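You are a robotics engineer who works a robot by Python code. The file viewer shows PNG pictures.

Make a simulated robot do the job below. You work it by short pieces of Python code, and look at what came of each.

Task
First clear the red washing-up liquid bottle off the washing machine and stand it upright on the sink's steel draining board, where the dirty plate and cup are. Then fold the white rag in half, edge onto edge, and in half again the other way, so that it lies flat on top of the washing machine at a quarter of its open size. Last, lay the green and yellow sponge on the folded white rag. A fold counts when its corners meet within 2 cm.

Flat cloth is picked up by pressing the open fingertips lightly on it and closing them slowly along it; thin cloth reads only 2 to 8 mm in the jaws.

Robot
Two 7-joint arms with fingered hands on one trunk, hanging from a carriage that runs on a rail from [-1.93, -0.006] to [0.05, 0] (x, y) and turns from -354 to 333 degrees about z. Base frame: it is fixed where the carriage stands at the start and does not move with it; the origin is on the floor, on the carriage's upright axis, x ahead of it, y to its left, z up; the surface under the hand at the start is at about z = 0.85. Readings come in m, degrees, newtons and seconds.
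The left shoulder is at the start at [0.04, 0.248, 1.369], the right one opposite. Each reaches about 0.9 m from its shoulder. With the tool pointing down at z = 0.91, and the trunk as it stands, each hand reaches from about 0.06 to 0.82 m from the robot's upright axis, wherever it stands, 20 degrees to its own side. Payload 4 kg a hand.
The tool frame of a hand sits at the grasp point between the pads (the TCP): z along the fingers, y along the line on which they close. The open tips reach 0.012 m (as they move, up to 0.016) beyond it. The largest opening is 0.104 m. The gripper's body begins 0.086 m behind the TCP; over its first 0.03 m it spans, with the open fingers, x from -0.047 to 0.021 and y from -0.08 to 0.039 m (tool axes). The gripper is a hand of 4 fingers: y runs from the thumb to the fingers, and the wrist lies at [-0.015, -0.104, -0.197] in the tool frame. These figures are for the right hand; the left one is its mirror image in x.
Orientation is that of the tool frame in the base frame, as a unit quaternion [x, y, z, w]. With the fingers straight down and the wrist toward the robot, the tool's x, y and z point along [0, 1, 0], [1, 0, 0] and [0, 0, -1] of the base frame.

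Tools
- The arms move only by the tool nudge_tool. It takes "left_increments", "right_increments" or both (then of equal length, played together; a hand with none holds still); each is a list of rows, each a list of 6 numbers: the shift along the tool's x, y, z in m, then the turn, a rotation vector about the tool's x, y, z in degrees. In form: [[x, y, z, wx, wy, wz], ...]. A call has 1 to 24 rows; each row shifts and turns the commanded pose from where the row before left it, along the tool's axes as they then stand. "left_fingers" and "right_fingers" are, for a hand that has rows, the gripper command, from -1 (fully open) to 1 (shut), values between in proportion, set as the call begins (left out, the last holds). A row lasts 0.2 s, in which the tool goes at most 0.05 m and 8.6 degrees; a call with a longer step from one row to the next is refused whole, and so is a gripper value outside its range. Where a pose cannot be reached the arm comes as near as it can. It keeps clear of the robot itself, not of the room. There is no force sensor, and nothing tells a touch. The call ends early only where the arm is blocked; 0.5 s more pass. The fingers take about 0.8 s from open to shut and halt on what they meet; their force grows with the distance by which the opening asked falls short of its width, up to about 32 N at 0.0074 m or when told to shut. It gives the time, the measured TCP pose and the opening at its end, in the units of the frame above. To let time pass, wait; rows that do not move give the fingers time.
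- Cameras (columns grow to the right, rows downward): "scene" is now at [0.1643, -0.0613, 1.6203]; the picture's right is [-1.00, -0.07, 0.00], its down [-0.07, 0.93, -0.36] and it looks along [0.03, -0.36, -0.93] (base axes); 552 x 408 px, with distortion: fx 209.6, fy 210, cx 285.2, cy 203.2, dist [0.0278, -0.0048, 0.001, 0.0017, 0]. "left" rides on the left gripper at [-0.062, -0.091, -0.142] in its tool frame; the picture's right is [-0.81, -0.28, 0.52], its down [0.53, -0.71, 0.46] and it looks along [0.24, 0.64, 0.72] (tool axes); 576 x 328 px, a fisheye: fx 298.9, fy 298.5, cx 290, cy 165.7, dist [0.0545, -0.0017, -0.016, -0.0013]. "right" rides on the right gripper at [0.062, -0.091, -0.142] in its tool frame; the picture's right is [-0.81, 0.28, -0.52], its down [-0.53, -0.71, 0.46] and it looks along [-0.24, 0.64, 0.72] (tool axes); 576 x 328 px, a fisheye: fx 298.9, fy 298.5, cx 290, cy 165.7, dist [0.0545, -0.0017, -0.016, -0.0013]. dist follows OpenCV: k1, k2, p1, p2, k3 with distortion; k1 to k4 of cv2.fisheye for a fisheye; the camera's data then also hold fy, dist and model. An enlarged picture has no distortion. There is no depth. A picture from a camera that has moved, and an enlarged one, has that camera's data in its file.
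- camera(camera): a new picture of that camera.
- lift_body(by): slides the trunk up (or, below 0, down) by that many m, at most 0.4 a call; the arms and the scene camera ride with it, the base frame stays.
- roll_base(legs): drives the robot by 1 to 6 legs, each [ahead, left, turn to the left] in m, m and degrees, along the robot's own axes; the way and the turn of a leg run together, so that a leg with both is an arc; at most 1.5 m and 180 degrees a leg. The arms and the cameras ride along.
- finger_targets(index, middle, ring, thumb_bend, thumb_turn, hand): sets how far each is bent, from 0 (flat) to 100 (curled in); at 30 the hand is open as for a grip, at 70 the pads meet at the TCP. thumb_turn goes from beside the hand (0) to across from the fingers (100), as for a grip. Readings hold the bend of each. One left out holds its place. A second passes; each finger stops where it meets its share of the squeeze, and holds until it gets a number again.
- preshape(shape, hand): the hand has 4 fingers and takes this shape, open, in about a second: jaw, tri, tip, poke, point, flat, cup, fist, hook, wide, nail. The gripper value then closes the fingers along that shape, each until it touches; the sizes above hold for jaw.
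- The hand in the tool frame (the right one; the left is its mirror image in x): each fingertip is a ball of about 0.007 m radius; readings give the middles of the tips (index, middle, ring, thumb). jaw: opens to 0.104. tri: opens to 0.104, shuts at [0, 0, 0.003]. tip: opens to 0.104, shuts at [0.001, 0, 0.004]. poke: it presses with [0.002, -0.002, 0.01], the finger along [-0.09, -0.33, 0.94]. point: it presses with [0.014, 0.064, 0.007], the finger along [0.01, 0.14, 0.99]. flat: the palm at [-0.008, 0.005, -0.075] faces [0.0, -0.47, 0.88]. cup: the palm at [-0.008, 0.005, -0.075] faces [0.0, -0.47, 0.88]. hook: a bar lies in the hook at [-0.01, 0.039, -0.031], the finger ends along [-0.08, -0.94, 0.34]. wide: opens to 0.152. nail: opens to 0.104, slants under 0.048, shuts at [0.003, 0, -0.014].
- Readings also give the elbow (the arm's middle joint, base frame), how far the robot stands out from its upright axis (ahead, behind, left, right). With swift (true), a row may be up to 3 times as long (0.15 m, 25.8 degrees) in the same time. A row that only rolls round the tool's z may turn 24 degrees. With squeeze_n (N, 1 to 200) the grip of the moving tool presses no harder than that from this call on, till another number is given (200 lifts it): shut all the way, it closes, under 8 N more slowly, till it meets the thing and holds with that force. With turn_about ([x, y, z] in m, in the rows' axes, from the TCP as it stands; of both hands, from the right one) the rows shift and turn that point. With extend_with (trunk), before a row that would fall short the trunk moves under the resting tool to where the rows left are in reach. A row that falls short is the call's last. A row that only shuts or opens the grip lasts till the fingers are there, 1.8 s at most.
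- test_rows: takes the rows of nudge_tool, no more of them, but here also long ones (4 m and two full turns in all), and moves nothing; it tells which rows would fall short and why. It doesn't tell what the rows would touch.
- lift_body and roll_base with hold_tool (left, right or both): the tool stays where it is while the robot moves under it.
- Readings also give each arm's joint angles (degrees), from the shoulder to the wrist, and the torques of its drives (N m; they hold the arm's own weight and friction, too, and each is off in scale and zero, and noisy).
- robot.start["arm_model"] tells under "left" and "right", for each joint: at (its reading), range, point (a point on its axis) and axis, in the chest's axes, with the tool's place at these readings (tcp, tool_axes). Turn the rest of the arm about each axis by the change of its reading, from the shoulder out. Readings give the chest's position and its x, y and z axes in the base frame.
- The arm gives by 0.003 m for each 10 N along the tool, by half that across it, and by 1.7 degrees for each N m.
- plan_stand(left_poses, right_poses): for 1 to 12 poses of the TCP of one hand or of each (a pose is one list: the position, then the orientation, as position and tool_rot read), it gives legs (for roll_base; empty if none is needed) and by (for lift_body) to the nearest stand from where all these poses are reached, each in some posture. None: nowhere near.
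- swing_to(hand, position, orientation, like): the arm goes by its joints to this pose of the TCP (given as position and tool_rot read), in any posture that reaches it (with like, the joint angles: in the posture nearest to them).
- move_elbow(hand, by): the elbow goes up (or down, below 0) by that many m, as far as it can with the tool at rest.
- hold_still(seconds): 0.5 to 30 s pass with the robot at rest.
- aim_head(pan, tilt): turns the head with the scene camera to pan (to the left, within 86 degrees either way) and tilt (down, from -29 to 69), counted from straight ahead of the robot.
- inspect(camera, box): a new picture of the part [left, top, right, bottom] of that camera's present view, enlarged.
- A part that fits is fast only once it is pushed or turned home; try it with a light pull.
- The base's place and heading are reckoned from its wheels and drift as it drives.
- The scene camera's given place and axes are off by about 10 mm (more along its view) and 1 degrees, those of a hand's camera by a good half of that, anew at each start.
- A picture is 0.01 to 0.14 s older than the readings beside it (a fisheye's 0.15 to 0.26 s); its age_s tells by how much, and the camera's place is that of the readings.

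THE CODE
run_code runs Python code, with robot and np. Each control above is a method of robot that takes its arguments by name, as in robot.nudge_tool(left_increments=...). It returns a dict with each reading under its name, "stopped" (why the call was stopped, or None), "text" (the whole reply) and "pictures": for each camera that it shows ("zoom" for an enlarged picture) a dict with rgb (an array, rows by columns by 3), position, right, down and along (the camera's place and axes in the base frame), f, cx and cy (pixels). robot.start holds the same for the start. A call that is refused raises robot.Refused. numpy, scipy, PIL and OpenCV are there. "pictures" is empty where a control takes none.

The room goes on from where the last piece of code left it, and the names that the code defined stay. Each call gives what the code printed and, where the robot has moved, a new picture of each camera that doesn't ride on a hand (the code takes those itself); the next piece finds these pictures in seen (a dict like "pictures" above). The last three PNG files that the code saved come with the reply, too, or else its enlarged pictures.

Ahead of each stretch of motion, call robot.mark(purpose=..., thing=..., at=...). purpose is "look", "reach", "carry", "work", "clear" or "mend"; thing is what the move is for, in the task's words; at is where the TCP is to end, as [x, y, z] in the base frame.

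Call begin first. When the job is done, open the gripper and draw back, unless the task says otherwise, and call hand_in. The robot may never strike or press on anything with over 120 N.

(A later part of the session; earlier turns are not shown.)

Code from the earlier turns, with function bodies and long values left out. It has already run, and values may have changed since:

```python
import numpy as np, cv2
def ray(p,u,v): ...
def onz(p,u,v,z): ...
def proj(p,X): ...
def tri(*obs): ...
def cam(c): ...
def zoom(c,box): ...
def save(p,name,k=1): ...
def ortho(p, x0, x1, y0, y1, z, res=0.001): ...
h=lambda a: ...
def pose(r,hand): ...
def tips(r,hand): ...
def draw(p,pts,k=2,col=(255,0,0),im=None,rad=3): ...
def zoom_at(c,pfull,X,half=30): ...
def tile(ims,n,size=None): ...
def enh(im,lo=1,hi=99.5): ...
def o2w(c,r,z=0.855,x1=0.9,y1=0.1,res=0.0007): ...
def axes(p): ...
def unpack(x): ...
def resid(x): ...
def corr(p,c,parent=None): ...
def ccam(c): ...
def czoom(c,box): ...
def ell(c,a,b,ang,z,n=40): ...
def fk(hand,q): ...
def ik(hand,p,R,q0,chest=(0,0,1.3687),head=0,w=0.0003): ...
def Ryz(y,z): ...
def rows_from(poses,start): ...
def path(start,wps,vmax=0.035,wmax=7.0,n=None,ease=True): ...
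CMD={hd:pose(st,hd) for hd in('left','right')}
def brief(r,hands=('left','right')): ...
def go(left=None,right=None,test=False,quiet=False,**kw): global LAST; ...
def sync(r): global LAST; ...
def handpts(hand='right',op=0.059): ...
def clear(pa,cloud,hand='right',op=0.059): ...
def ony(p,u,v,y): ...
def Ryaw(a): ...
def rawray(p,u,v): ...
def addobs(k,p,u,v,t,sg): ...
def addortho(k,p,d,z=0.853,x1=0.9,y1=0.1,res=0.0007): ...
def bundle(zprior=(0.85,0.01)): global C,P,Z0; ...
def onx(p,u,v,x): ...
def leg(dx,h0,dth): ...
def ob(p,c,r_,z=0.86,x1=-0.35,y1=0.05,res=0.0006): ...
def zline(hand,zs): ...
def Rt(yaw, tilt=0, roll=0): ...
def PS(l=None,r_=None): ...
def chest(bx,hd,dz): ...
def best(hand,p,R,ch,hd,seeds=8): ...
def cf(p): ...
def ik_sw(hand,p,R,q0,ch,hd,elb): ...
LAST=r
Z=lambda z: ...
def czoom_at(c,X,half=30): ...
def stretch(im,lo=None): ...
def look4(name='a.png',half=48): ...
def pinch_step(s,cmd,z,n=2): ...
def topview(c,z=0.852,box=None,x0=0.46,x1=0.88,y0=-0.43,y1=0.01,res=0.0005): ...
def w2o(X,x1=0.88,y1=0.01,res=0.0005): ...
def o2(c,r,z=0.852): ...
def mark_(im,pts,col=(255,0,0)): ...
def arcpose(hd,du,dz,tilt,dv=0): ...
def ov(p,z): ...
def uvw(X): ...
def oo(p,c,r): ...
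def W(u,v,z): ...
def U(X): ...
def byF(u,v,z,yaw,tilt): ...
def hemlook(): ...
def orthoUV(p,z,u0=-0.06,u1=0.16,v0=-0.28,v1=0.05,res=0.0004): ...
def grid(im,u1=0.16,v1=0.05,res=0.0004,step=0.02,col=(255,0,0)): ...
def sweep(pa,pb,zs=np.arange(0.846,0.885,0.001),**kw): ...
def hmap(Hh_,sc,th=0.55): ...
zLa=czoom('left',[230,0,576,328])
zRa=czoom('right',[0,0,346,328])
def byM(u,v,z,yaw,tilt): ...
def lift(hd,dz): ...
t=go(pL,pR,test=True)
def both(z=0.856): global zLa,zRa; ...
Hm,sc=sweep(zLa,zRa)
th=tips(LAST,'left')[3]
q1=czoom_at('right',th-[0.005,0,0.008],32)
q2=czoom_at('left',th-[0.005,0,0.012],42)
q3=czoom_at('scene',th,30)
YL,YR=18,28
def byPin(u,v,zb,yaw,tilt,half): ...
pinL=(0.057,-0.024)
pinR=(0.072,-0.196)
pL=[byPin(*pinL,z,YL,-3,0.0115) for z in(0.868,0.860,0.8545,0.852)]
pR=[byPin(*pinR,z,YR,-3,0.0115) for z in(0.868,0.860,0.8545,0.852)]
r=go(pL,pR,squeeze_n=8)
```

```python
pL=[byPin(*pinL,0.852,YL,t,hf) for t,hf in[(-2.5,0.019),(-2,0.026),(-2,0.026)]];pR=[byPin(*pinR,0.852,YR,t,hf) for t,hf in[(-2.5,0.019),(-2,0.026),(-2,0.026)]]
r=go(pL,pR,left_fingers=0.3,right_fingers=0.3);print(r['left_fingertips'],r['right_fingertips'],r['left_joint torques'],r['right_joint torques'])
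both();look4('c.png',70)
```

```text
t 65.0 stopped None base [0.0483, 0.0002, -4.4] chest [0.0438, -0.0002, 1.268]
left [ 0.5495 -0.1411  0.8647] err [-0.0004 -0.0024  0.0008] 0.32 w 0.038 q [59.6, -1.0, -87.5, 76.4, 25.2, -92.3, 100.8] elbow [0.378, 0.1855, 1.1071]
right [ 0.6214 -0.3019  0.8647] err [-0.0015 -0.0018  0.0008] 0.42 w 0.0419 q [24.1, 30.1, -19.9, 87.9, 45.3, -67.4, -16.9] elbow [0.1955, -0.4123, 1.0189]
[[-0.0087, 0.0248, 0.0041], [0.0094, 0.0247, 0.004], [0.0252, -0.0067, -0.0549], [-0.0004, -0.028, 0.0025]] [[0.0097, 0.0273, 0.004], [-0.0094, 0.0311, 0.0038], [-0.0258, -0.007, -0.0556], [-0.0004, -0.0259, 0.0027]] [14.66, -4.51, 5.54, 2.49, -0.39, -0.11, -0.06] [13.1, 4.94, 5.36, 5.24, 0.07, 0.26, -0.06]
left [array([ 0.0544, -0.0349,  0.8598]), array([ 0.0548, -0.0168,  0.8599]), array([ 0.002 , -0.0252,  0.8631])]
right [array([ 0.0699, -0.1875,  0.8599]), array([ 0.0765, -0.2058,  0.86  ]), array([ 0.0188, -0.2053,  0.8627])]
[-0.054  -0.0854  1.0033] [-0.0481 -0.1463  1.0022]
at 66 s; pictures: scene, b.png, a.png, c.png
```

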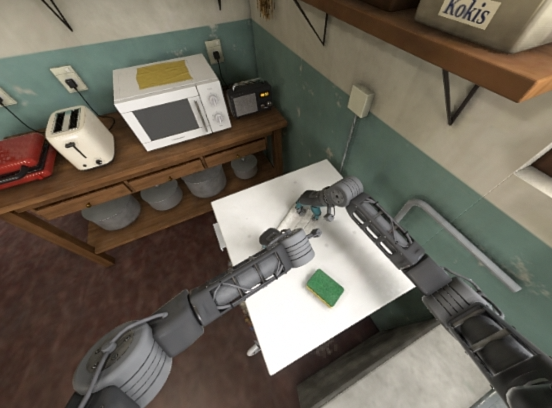

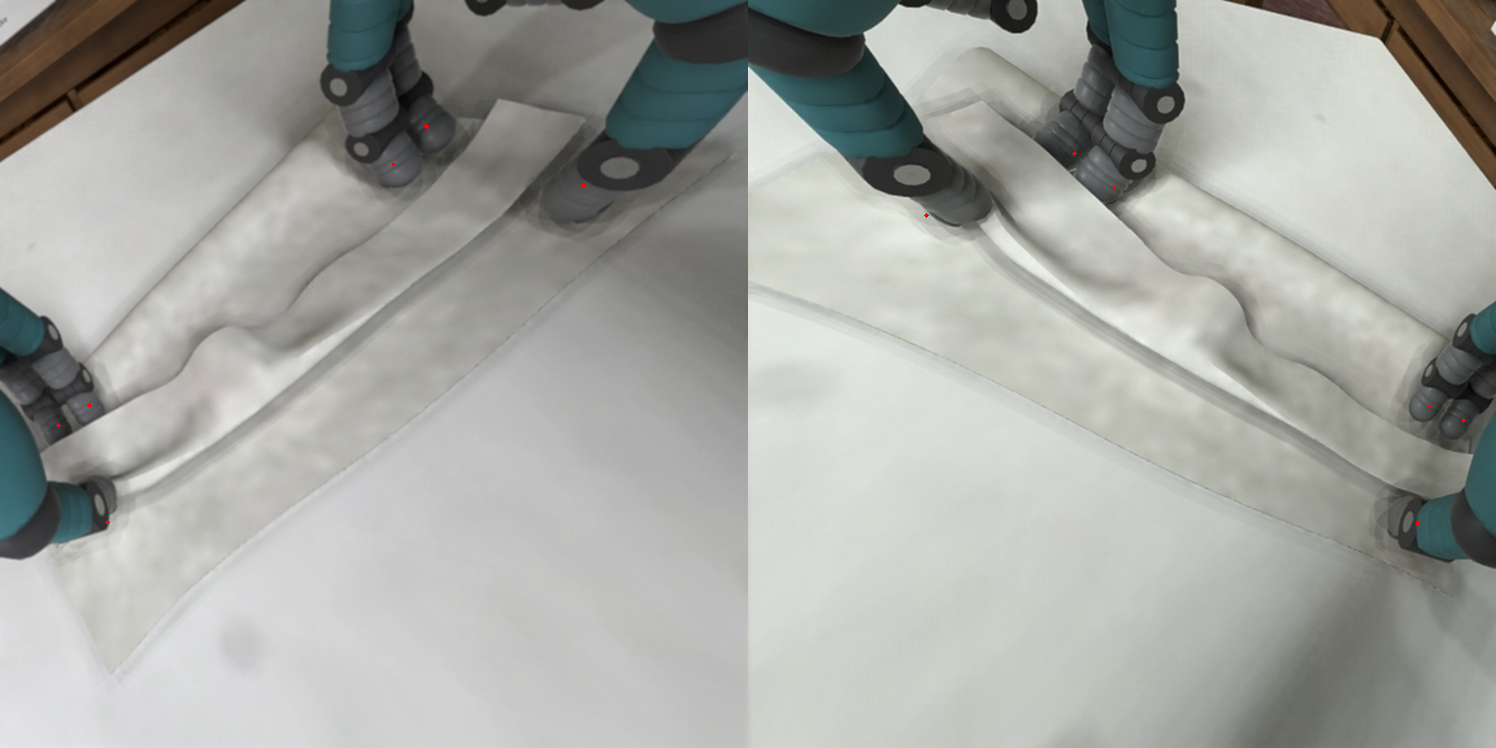

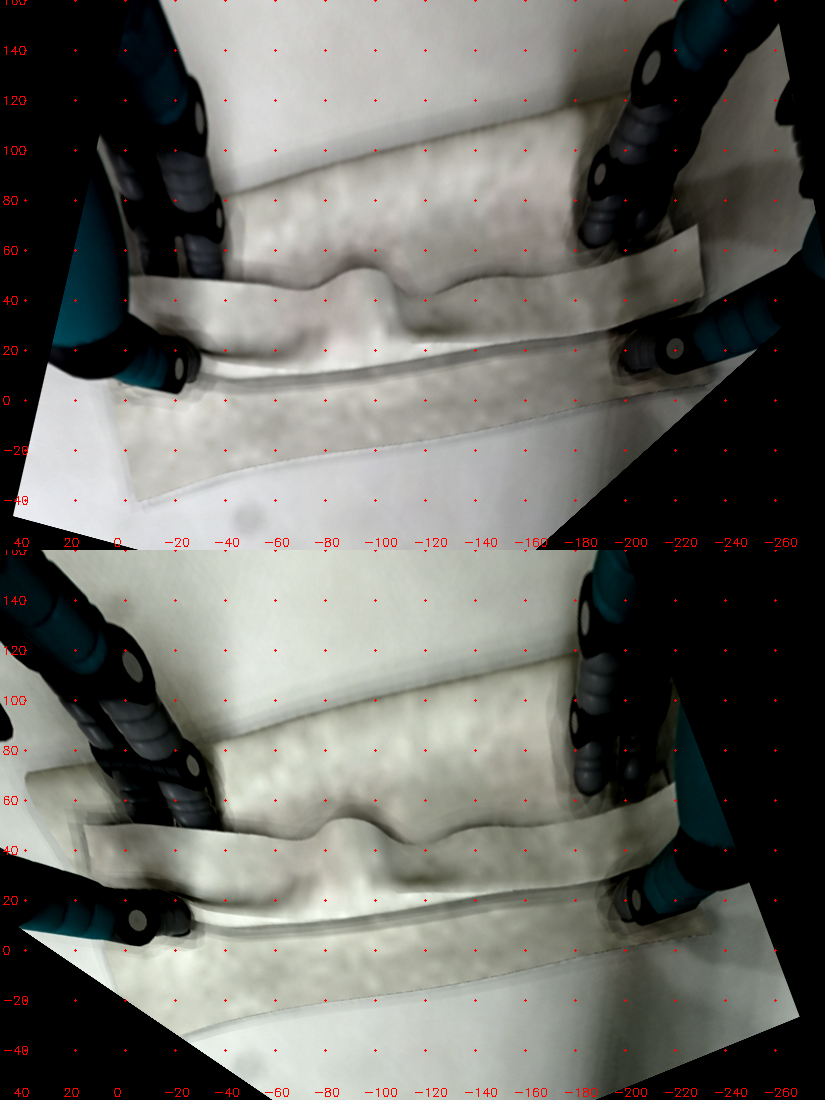

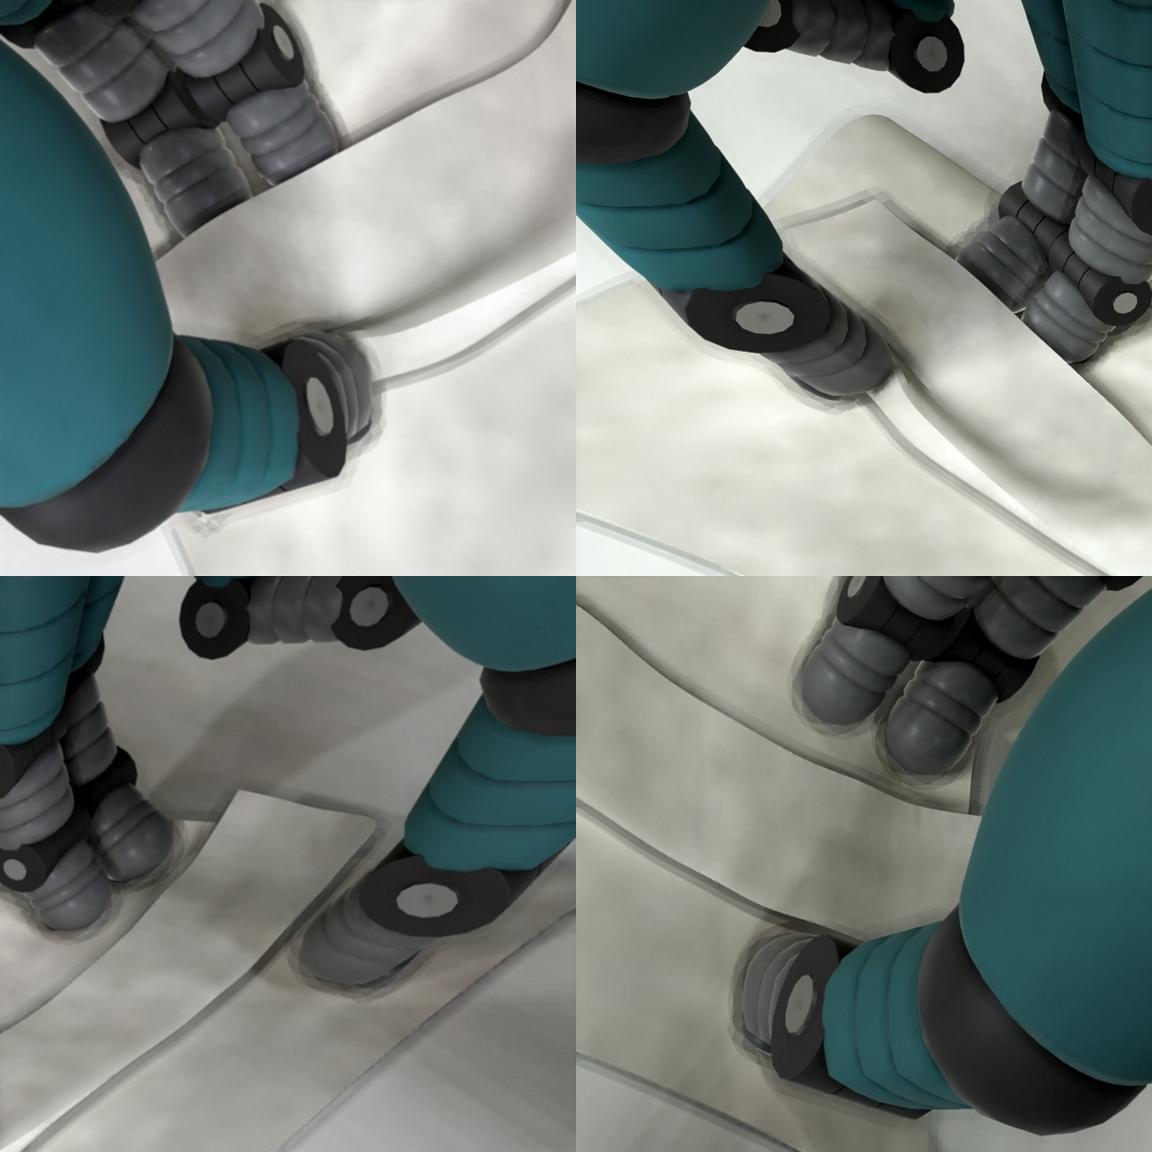

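```python
r=robot.hold_still(seconds=0.5);LAST=r;brief(r);print(r['left_fingertips'],r['right_fingertips'])
both()
Q=[czoom_at('left',W(0.02,-0.02,0.86),55),czoom_at('right',W(0.02,-0.02,0.86),48),czoom_at('left',W(0.045,-0.205,0.86),48),czoom_at('right',W(0.045,-0.2,0.86),55)]
save(tile([stretch(q['rgb'],(30,235)) for i,q in enumerate(Q)],2,(576,576)),'c.png')
```

```text
t 66.3 stopped None base [0.0483, 0.0002, -4.4] chest [0.0438, -0.0002, 1.268]
left [ 0.5496 -0.1408  0.8646] err [-0.0003 -0.0021  0.0007] 0.23 w 0.025 q [59.6, -1.0, -87.4, 76.4, 25.3, -92.2, 100.8] elbow [0.378, 0.1855, 1.1071]
right [ 0.6214 -0.3016  0.8647] err [-0.0015 -0.0015  0.0008] 0.41 w 0.0369 q [24.1, 30.1, -20.0, 87.9, 45.3, -67.4, -16.9] elbow [0.1955, -0.4123, 1.0189]
[[-0.0078, 0.0185, 0.0043], [0.0095, 0.0183, 0.0034], [0.025, -0.0062, -0.0583], [0.0005, -0.0209, 0.0028]] [[0.0088, 0.0249, 0.004], [-0.0092, 0.0248, 0.0043], [-0.0258, -0.007, -0.0556], [-0.0004, -0.0259, 0.0027]]
left [array([ 0.0483, -0.0336,  0.8597]), array([ 0.0487, -0.0163,  0.8606]), array([ 0.0093, -0.0242,  0.8625])]
right [array([ 0.0677, -0.1884,  0.86  ]), array([ 0.0703, -0.2062,  0.8597]), array([ 0.0189, -0.2051,  0.8627])]
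[-0.0538 -0.0855  1.0037] [-0.048  -0.1463  1.0022]
at 66 s; pictures: scene, b.png, a.png, c.png
```

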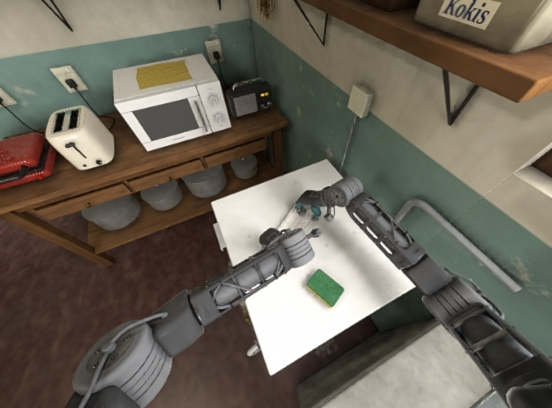

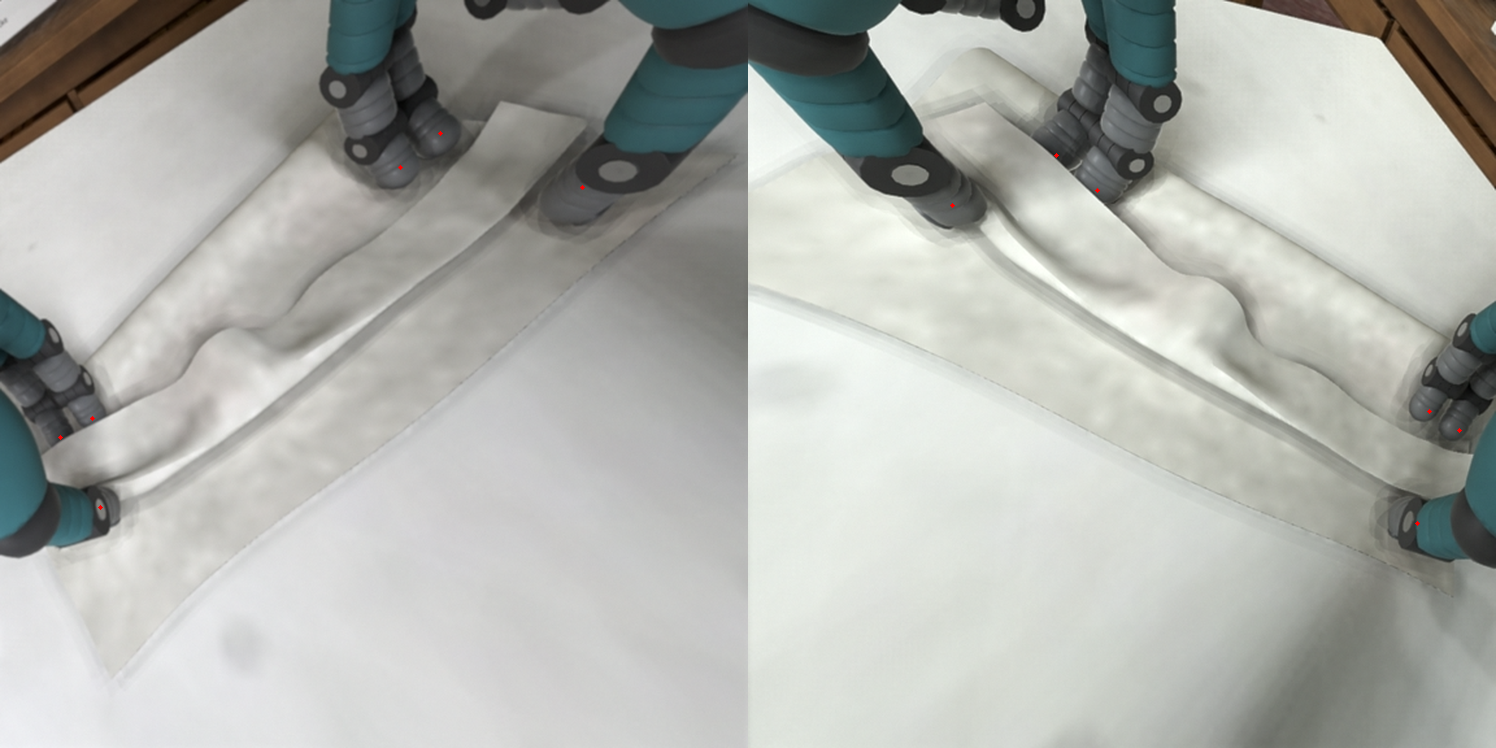

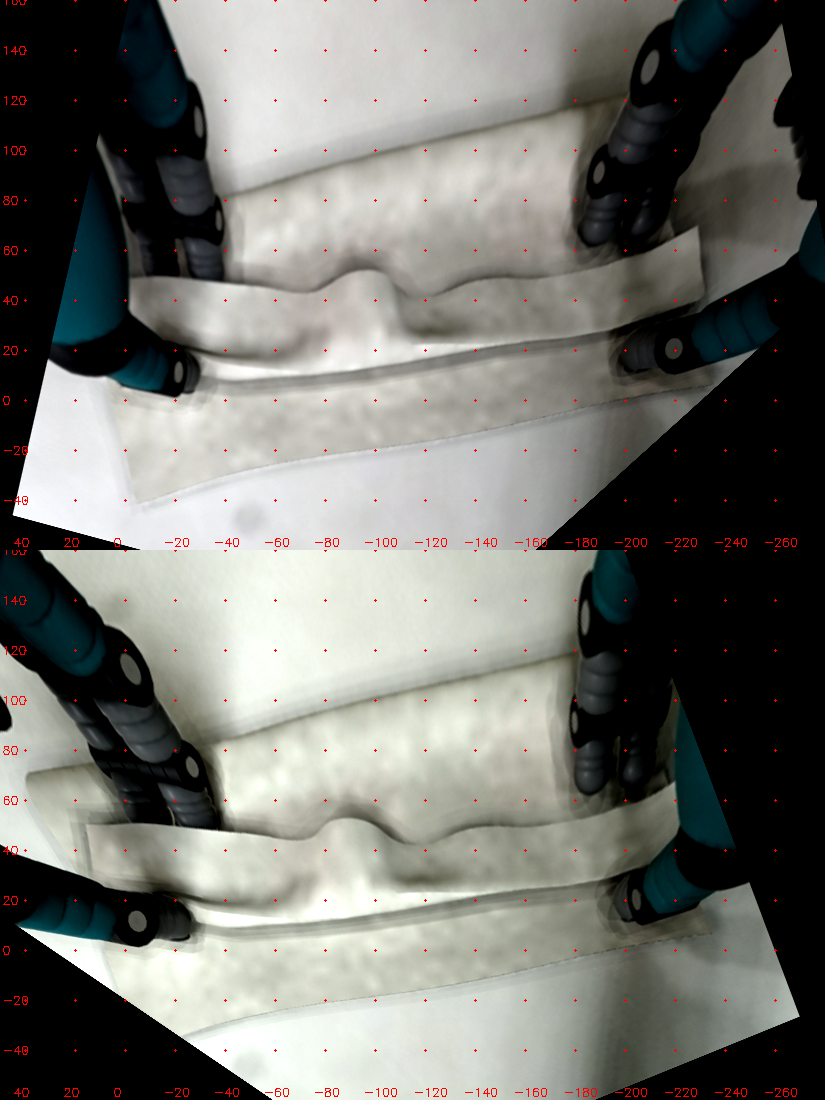

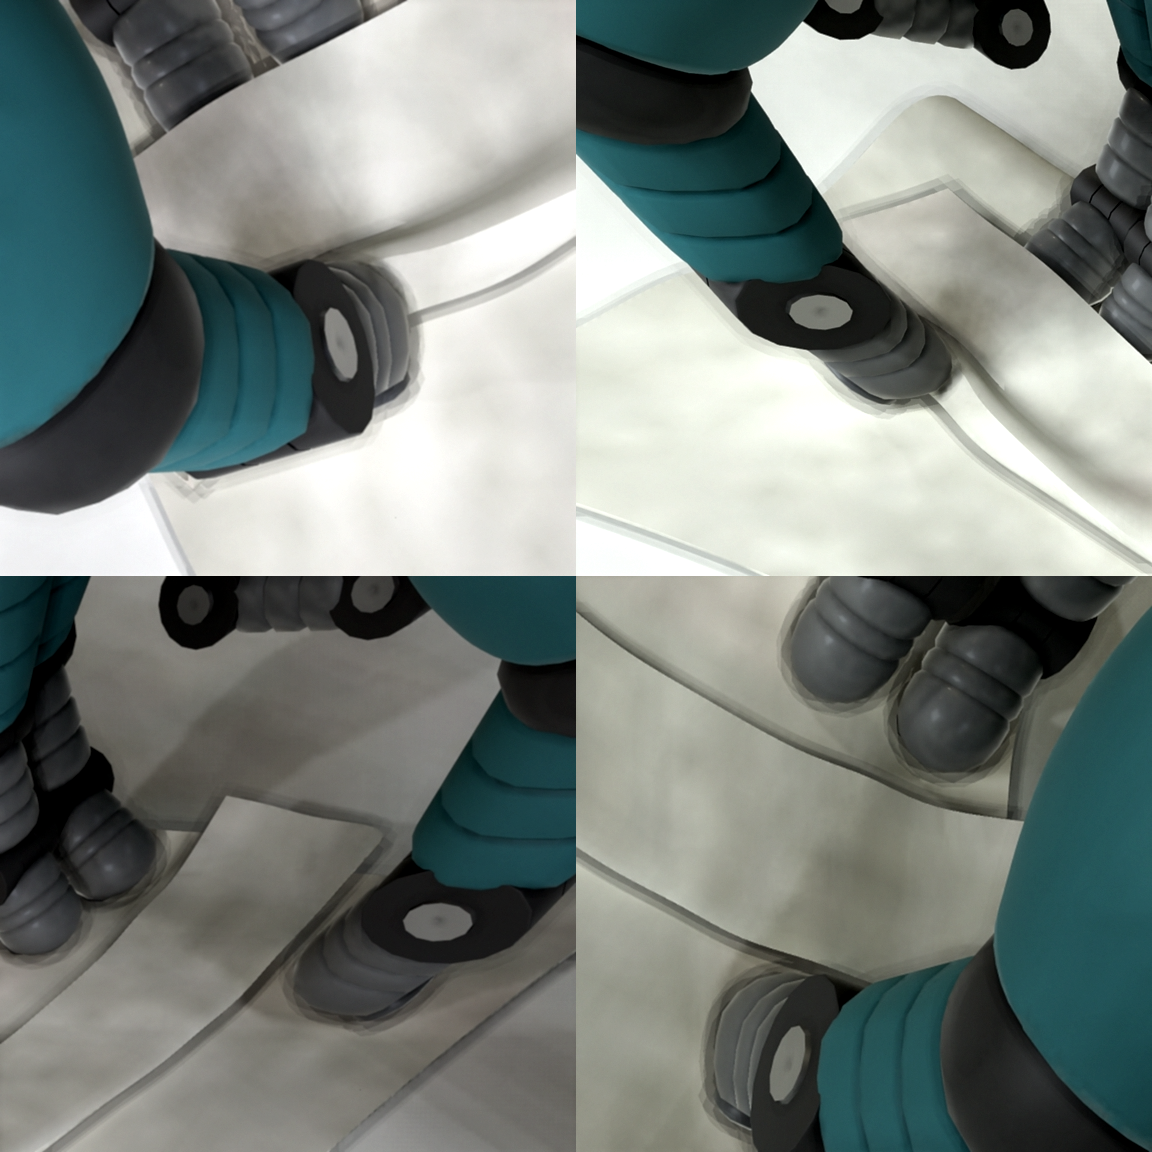

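```python
pinL=(0.052,-0.025)
pL=[byPin(*pinL,0.850,YL,t,hf) for t,hf in[(-5,0.027),(-7,0.034),(-7,0.036),(-7,0.036),(-7,0.036)]]
r=go(left=pL,left_fingers=-0.1,squeeze_n=25);print(r['left_fingertips'],r['left_joint torques'])
both()
Q=[czoom_at('left',W(0.005,-0.02,0.86),60),czoom_at('right',W(0.005,-0.02,0.86),48)]
save(np.hstack([cv2.resize(stretch(q['rgb'],(30,235)),(720,720),interpolation=cv2.INTER_CUBIC) for q in Q]),'c.png')
```

```text
t 67.9 stopped None base [0.0483, 0.0002, -4.4] chest [0.044, -0.0002, 1.268]
left [ 0.5377 -0.1456  0.8679] err [ 0.0012 -0.0014  0.0025] 0.31 w 0.0599 q [59.0, -1.1, -84.9, 76.7, 28.8, -92.9, 99.1] elbow [0.3769, 0.1881, 1.106]
[[-0.0089, 0.0383, 0.0038], [0.0076, 0.0377, 0.0037], [0.0247, -0.0073, -0.0553], [-0.0001, -0.0372, 0.0029]] [14.59, -4.39, 5.36, 2.67, -0.08, -0.1, -0.08]
left [array([ 0.0547, -0.0358,  0.8596]), array([ 0.0546, -0.0193,  0.8598]), array([-0.0199, -0.0249,  0.8694])]
right [array([ 0.0678, -0.1886,  0.8601]), array([ 0.0704, -0.2065,  0.8598]), array([ 0.019 , -0.2053,  0.8628])]
[-0.056  -0.0866  1.0143] [-0.048  -0.1464  1.0023]
at 68 s; pictures: scene, b.png, a.png, c.png
```

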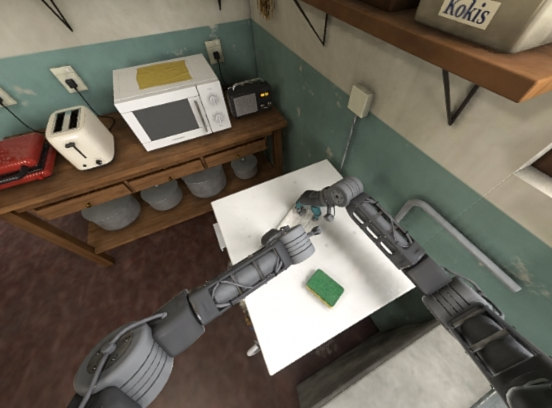

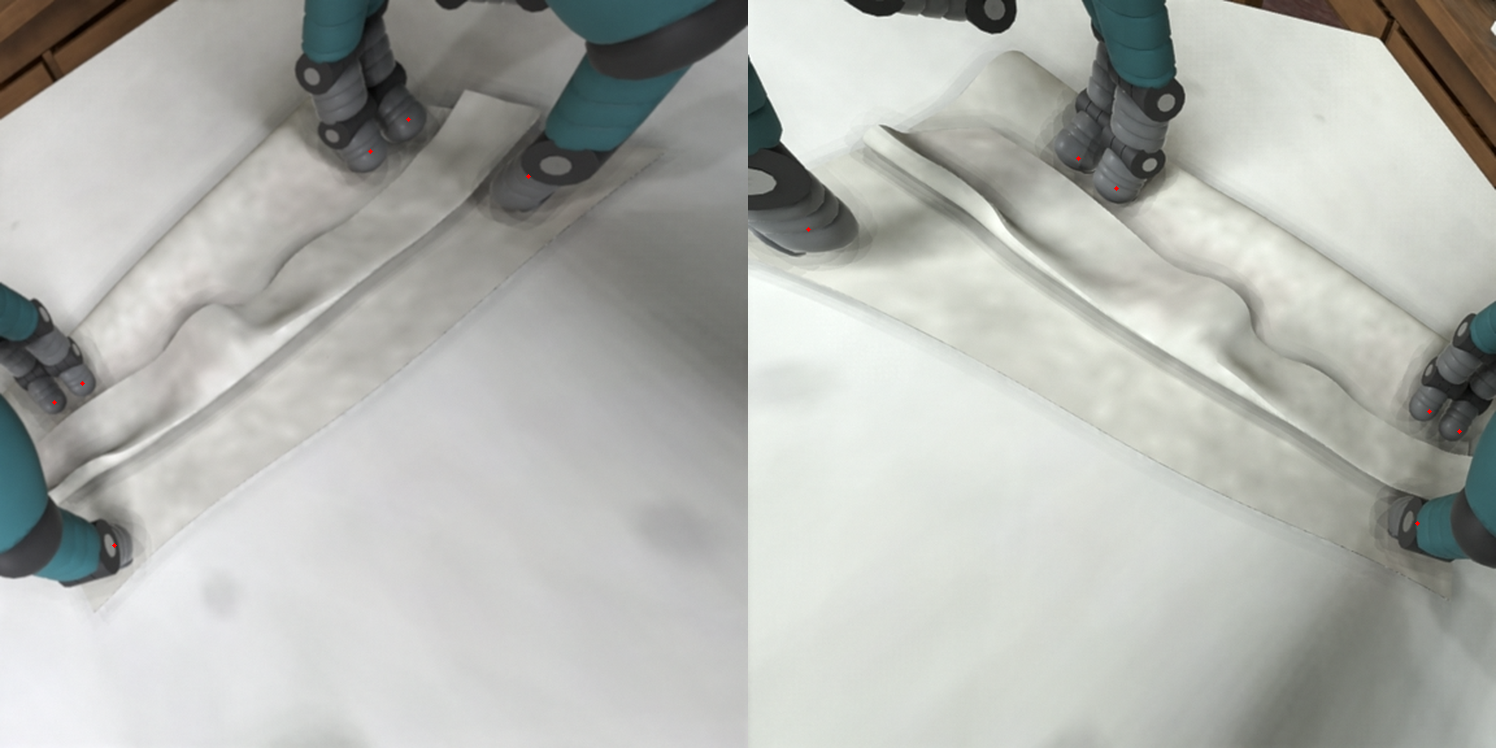

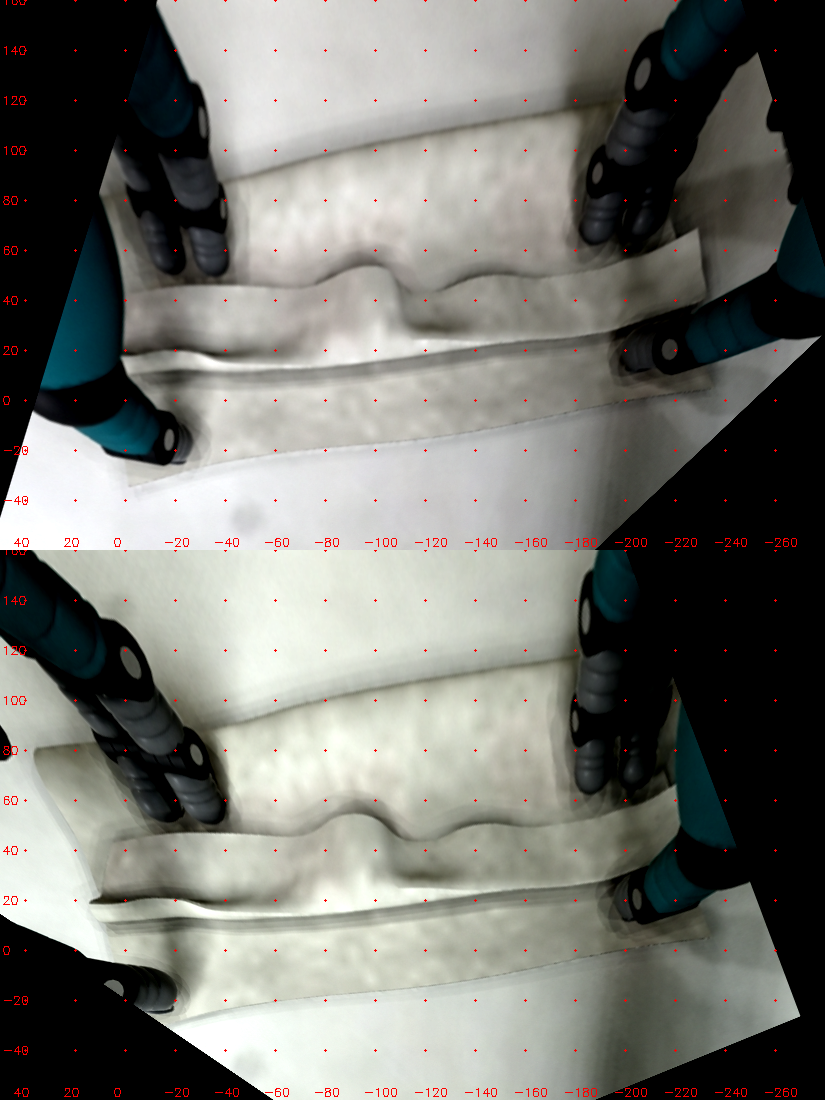

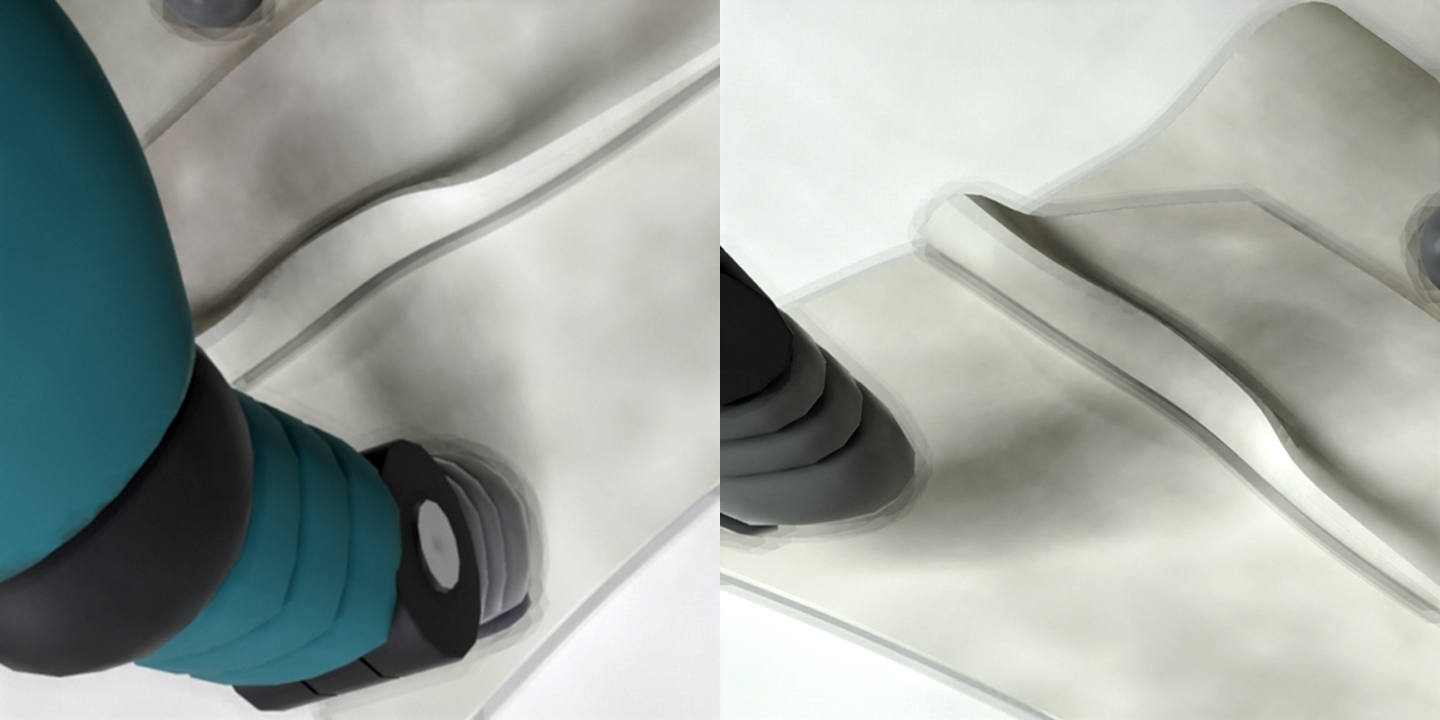

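```python
zSc=czoom_at('scene',W(0.05,-0.17,0.86),28)
q3=czoom_at('left',W(0.05,-0.205,0.86),44);q4=czoom_at('right',W(0.05,-0.19,0.86),60)
q5=czoom_at('left',W(0.04,-0.095,0.86),50);q6=czoom_at('right',W(0.04,-0.095,0.86),50)
save(tile([stretch(q['rgb'],(60,215)) for q in(q3,q4,q5,q6)],2,(576,576)),'a.png');save(stretch(zSc['rgb'],(40,255)),'b.png',2)
def sweep2(pa,pb,zs=np.arange(0.846,0.885,0.001),sg=6,**kw):
    best=None
    def hp(im):
        g=im.astype(np.float32).mean(2);g=cv2.GaussianBlur(g,(0,0),1.5);x=(g-cv2.GaussianBlur(g,(0,0),6))/(cv2.GaussianBlur(g,(0,0),6)+5);return np.clip(x,-0.008,0.008)
    S=[];G=lambda x:cv2.GaussianBlur(x,(0,0),sg)
    for z in zs:
        a,b=hp(orthoUV(pa,z,**kw)),hp(orthoUV(pb,z,**kw))
        S.append(np.max([G(a*np.roll(b,k,0))/np.sqrt(G(a*a)*G(np.roll(b,k,0)**2)+1e-12) for k in(-2,0,2)],0))
    S=np.array(S);return zs[S.argmax(0)],S.max(0)
Hm,sc=sweep2(zLa,zRa,sg=9);save(grid(hmap(Hm,sc,0.5)),'c.png',1.3)
```

```text
at 68 s; pictures: a.png, b.png, c.png
```

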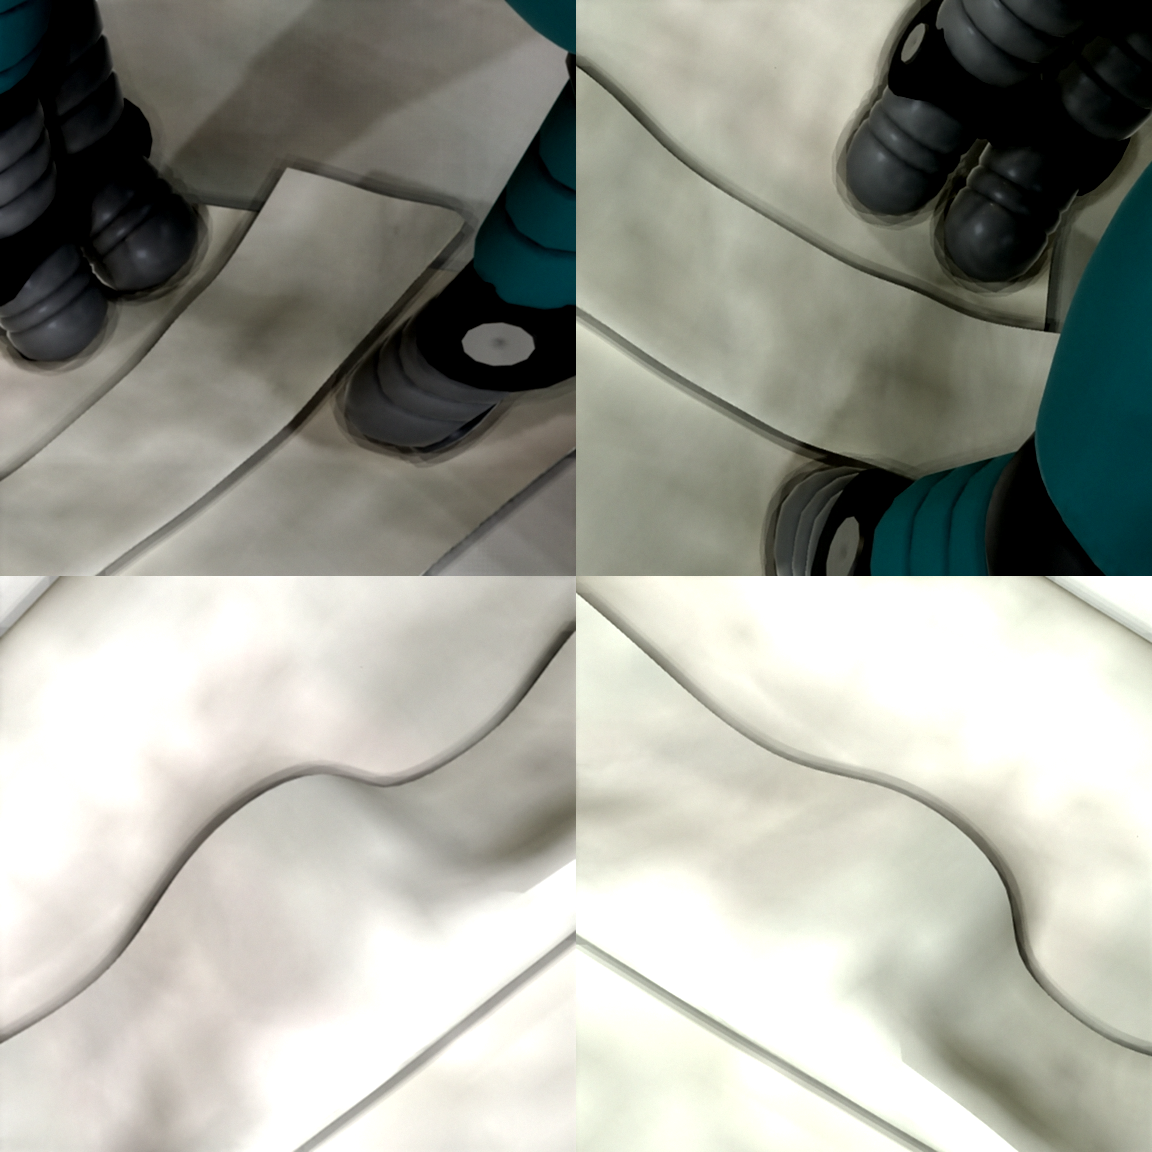

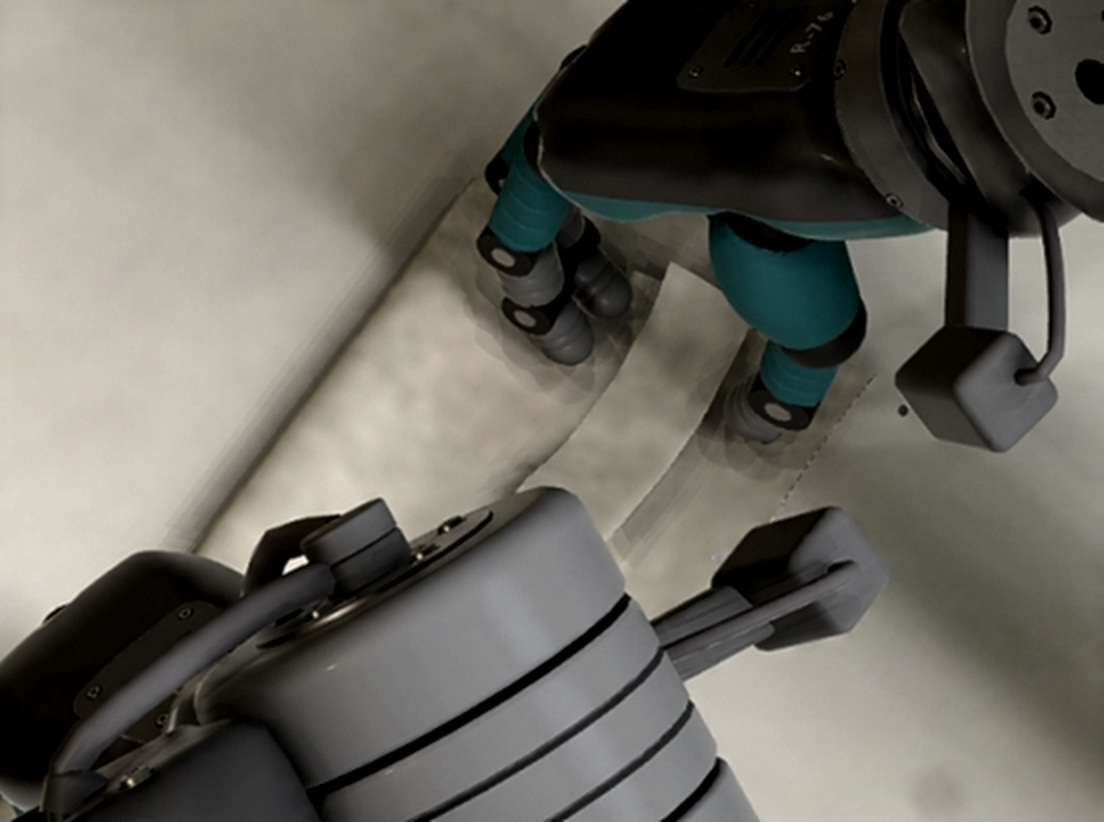

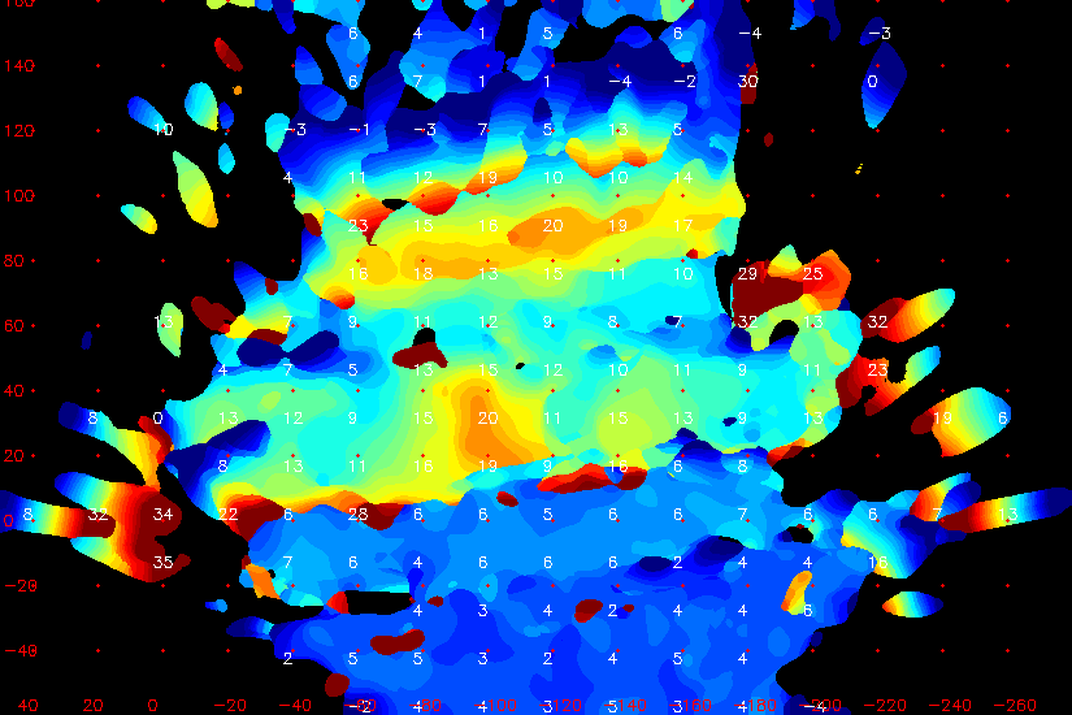

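```python
X,e=tri((q3,286,168),(zSc,668/2,265/2));print('corner',U(X),e)
X,e=tri((q3,56,314),(zSc,568/2,341/2));print('index tip',U(X),e,U(tips(LAST,'right')[0]))
X,e=tri((q3,148,238),(zSc,608/2,297/2));print('middle tip',U(X),e,U(tips(LAST,'right')[1]))
X,e=tri((q3,56,314),(q4,897-576,165));print('index tip LR',U(X),e)
# edge curve heights: intersect left-view edge rays with right-view edge curve
def curve_match(pa,A,pb,B):
    B=np.array(B,float);t=np.linspace(0,len(B)-1,400);Bi=np.c_[np.interp(t,range(len(B)),B[:,0]),np.interp(t,range(len(B)),B[:,1])]
    for a in A:
        zs=np.arange(0.85,0.885,0.0005);o,d=ray(pa,*a);Xs=o+np.outer((zs-o[2])/d[2],d);uv=proj(pb,Xs)
        ds=np.linalg.norm(uv[:,None]-Bi[None],axis=2).min(1);i=ds.argmin();print(U(Xs[i]),round(ds[i],1),round(ds[max(0,i-8)],1),round(ds[min(len(ds)-1,i+8)],1))
curve_match(q3,[(286,168),(258,212),(222,268),(190,307),(140,365),(60,435)],q4,[(0,66),(44,104),(94,156),(164,203),(274,265),(344,293),(414,322),(482,334),(520,338)])
curve_match(q5,[(60,430),(140,355),(200,266),(260,218),(320,198),(385,210),(450,186)],q6,[(0,18),(100,108),(190,172),(280,203),(340,226),(410,286),(437,335),(447,385),(500,445),(575,480)])
```

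```text
corner [ 0.0621 -0.2221  0.8639] [0.0007, 0.0007]
index tip [ 0.0648 -0.1857  0.8645] [0.001, 0.001] [ 0.0678 -0.1886  0.8601]
middle tip [ 0.0665 -0.2031  0.8645] [0.0009, 0.0009] [ 0.0704 -0.2065  0.8598]
index tip LR [ 0.0653 -0.1852  0.8636] [0.0002, 0.0002]
[ 0.0588 -0.2174  0.8685] 0.4 5.5 6.7
[ 0.058  -0.2131  0.8645] 0.5 5.2 5.3
[ 0.0529 -0.2032  0.8645] 0.7 3.6 2.9
[ 0.0481 -0.1937  0.8675] 0.3 3.4 3.9
[ 0.042  -0.1805  0.871 ] 0.4 2.5 2.1
[ 0.0406 -0.1668  0.8695] 0.7 1.4 1.1
[ 0.0353 -0.0685  0.8705] 6.1 6.9 7.6
[ 0.0383 -0.08    0.8695] 1.0 6.0 6.0
[ 0.0435 -0.0905  0.8695] 0.3 5.3 5.2
[ 0.0359 -0.0975  0.8815] 0.3 0.9 4.0
[ 0.0444 -0.1051  0.866 ] 0.5 6.2 5.6
[ 0.0454 -0.1111  0.855 ] 0.3 2.1 2.9
[ 0.0451 -0.1187  0.852 ] 3.7 4.8 5.8
at 68 s; pictures: none, as the robot has not moved
```

```python
pinR=(0.0695,-0.1965)
def byTip(u,v,zc,yaw,tilt,half,xo=0.0,roll=0):
    R=Rt(yaw,tilt,roll);return (W(u,v,zc)-R.apply([xo,half,0.004]),R)
YL2=-16
tgt=byTip(0.056,-0.094,0.882,YL2,-12,0.025,-0.0085)
pL=[lift('left',0.012)]+path(lift('left',0.012),[(CMD['left'][0]*0.8+tgt[0]*0.2+Z(0.02),Rt(4,-9)),tgt],n=7)
pR=[byPin(*pinR,0.852,YR,t,hf) for t,hf in[(-5,0.033),(-8,0.040),(-10,0.041)]];pR+=pR[-1:]*(len(pL)-3)
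fut=[byTip(u,-0.094,z,YL2,-12,0.025,-0.0085) for u,z in[(0.054,0.863),(0.03,0.868),(0.0,0.868)]]
print(np.abs(np.array(rows_from(pL,CMD['left']))).max(0))
print('cam gap',[round(float(np.linalg.norm(a[0]+a[1].apply([-0.062,-0.091,-0.142])-b[0]-b[1].apply([0.062,-0.091,-0.142]))),3) for a,b in zip(pL+fut,pR+pR[-1:]*3)])
t=go(pL+fut,pR+pR[-1:]*3,test=True)
if 'fall short' not in t['text']:
    robot.mark(purpose='mend',thing='white rag',at=[float(v) for v in fut[-1][0]])
    r=go(pL,pR,left_fingers=0.33,right_fingers=-0.25);print(r['left_fingertips'],r['right_fingertips'])
    both();Hm,sc=sweep2(zLa,zRa,sg=9);save(grid(hmap(Hm,sc,0.5)),'c.png',1.3)
```

```text
[0.0097 0.0111 0.0119 0.9704 1.1912 6.4758]
cam gap [0.069, 0.071, 0.076, 0.079, 0.078, 0.073, 0.068, 0.066, 0.062, 0.067, 0.083]
every row is in reach
left fingertips at the last pose, as now bent (base frame): [[0.556, -0.221, 0.865], [0.561, -0.205, 0.865], [0.535, -0.18, 0.933], [0.488, -0.192, 0.882]]
right fingertips at the last pose, as now bent (base frame): [[0.624, -0.289, 0.861], [0.632, -0.304, 0.861], [0.621, -0.329, 0.925], [0.584, -0.32, 0.87]]
t 70.1 stopped None base [0.0483, 0.0002, -4.4] chest [0.0443, 0.0014, 1.2688]
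left [ 0.5787 -0.1826  0.8916] err [ 0.0023 -0.0002  0.0005] 0.25 w 0.0356 q [67.4, -2.7, -86.3, 66.2, 45.7, -72.4, 62.0] elbow [0.3973, 0.1733, 1.1505]
right [ 0.6074 -0.3088  0.8697] err [-0.0011 -0.0009 -0.0004] 0.59 w 0.064 q [27.5, 30.7, -22.4, 87.1, 44.1, -75.7, -14.4] elbow [0.209, -0.4159, 1.0304]
[[-0.0085, 0.0238, 0.0044], [0.0089, 0.0246, 0.0039], [0.0248, -0.0067, -0.0544], [-0.0001, -0.0247, 0.0024]] [[0.0084, 0.0404, 0.0043], [-0.0091, 0.039, 0.0044], [-0.0258, -0.007, -0.0556], [0.0002, -0.0415, 0.0022]]
left [array([ 0.0571, -0.0943,  0.8823]), array([ 0.0679, -0.0806,  0.8826]), array([ 0.0236, -0.0602,  0.8944])]
right [array([ 0.0664, -0.189 ,  0.8588]), array([ 0.0676, -0.2065,  0.859 ]), array([-0.0119, -0.2087,  0.8744])]
[-0.0396 -0.0913  1.0437] [-0.0435 -0.1475  1.0169]
at 70 s; pictures: scene, b.png, a.png, c.png
```

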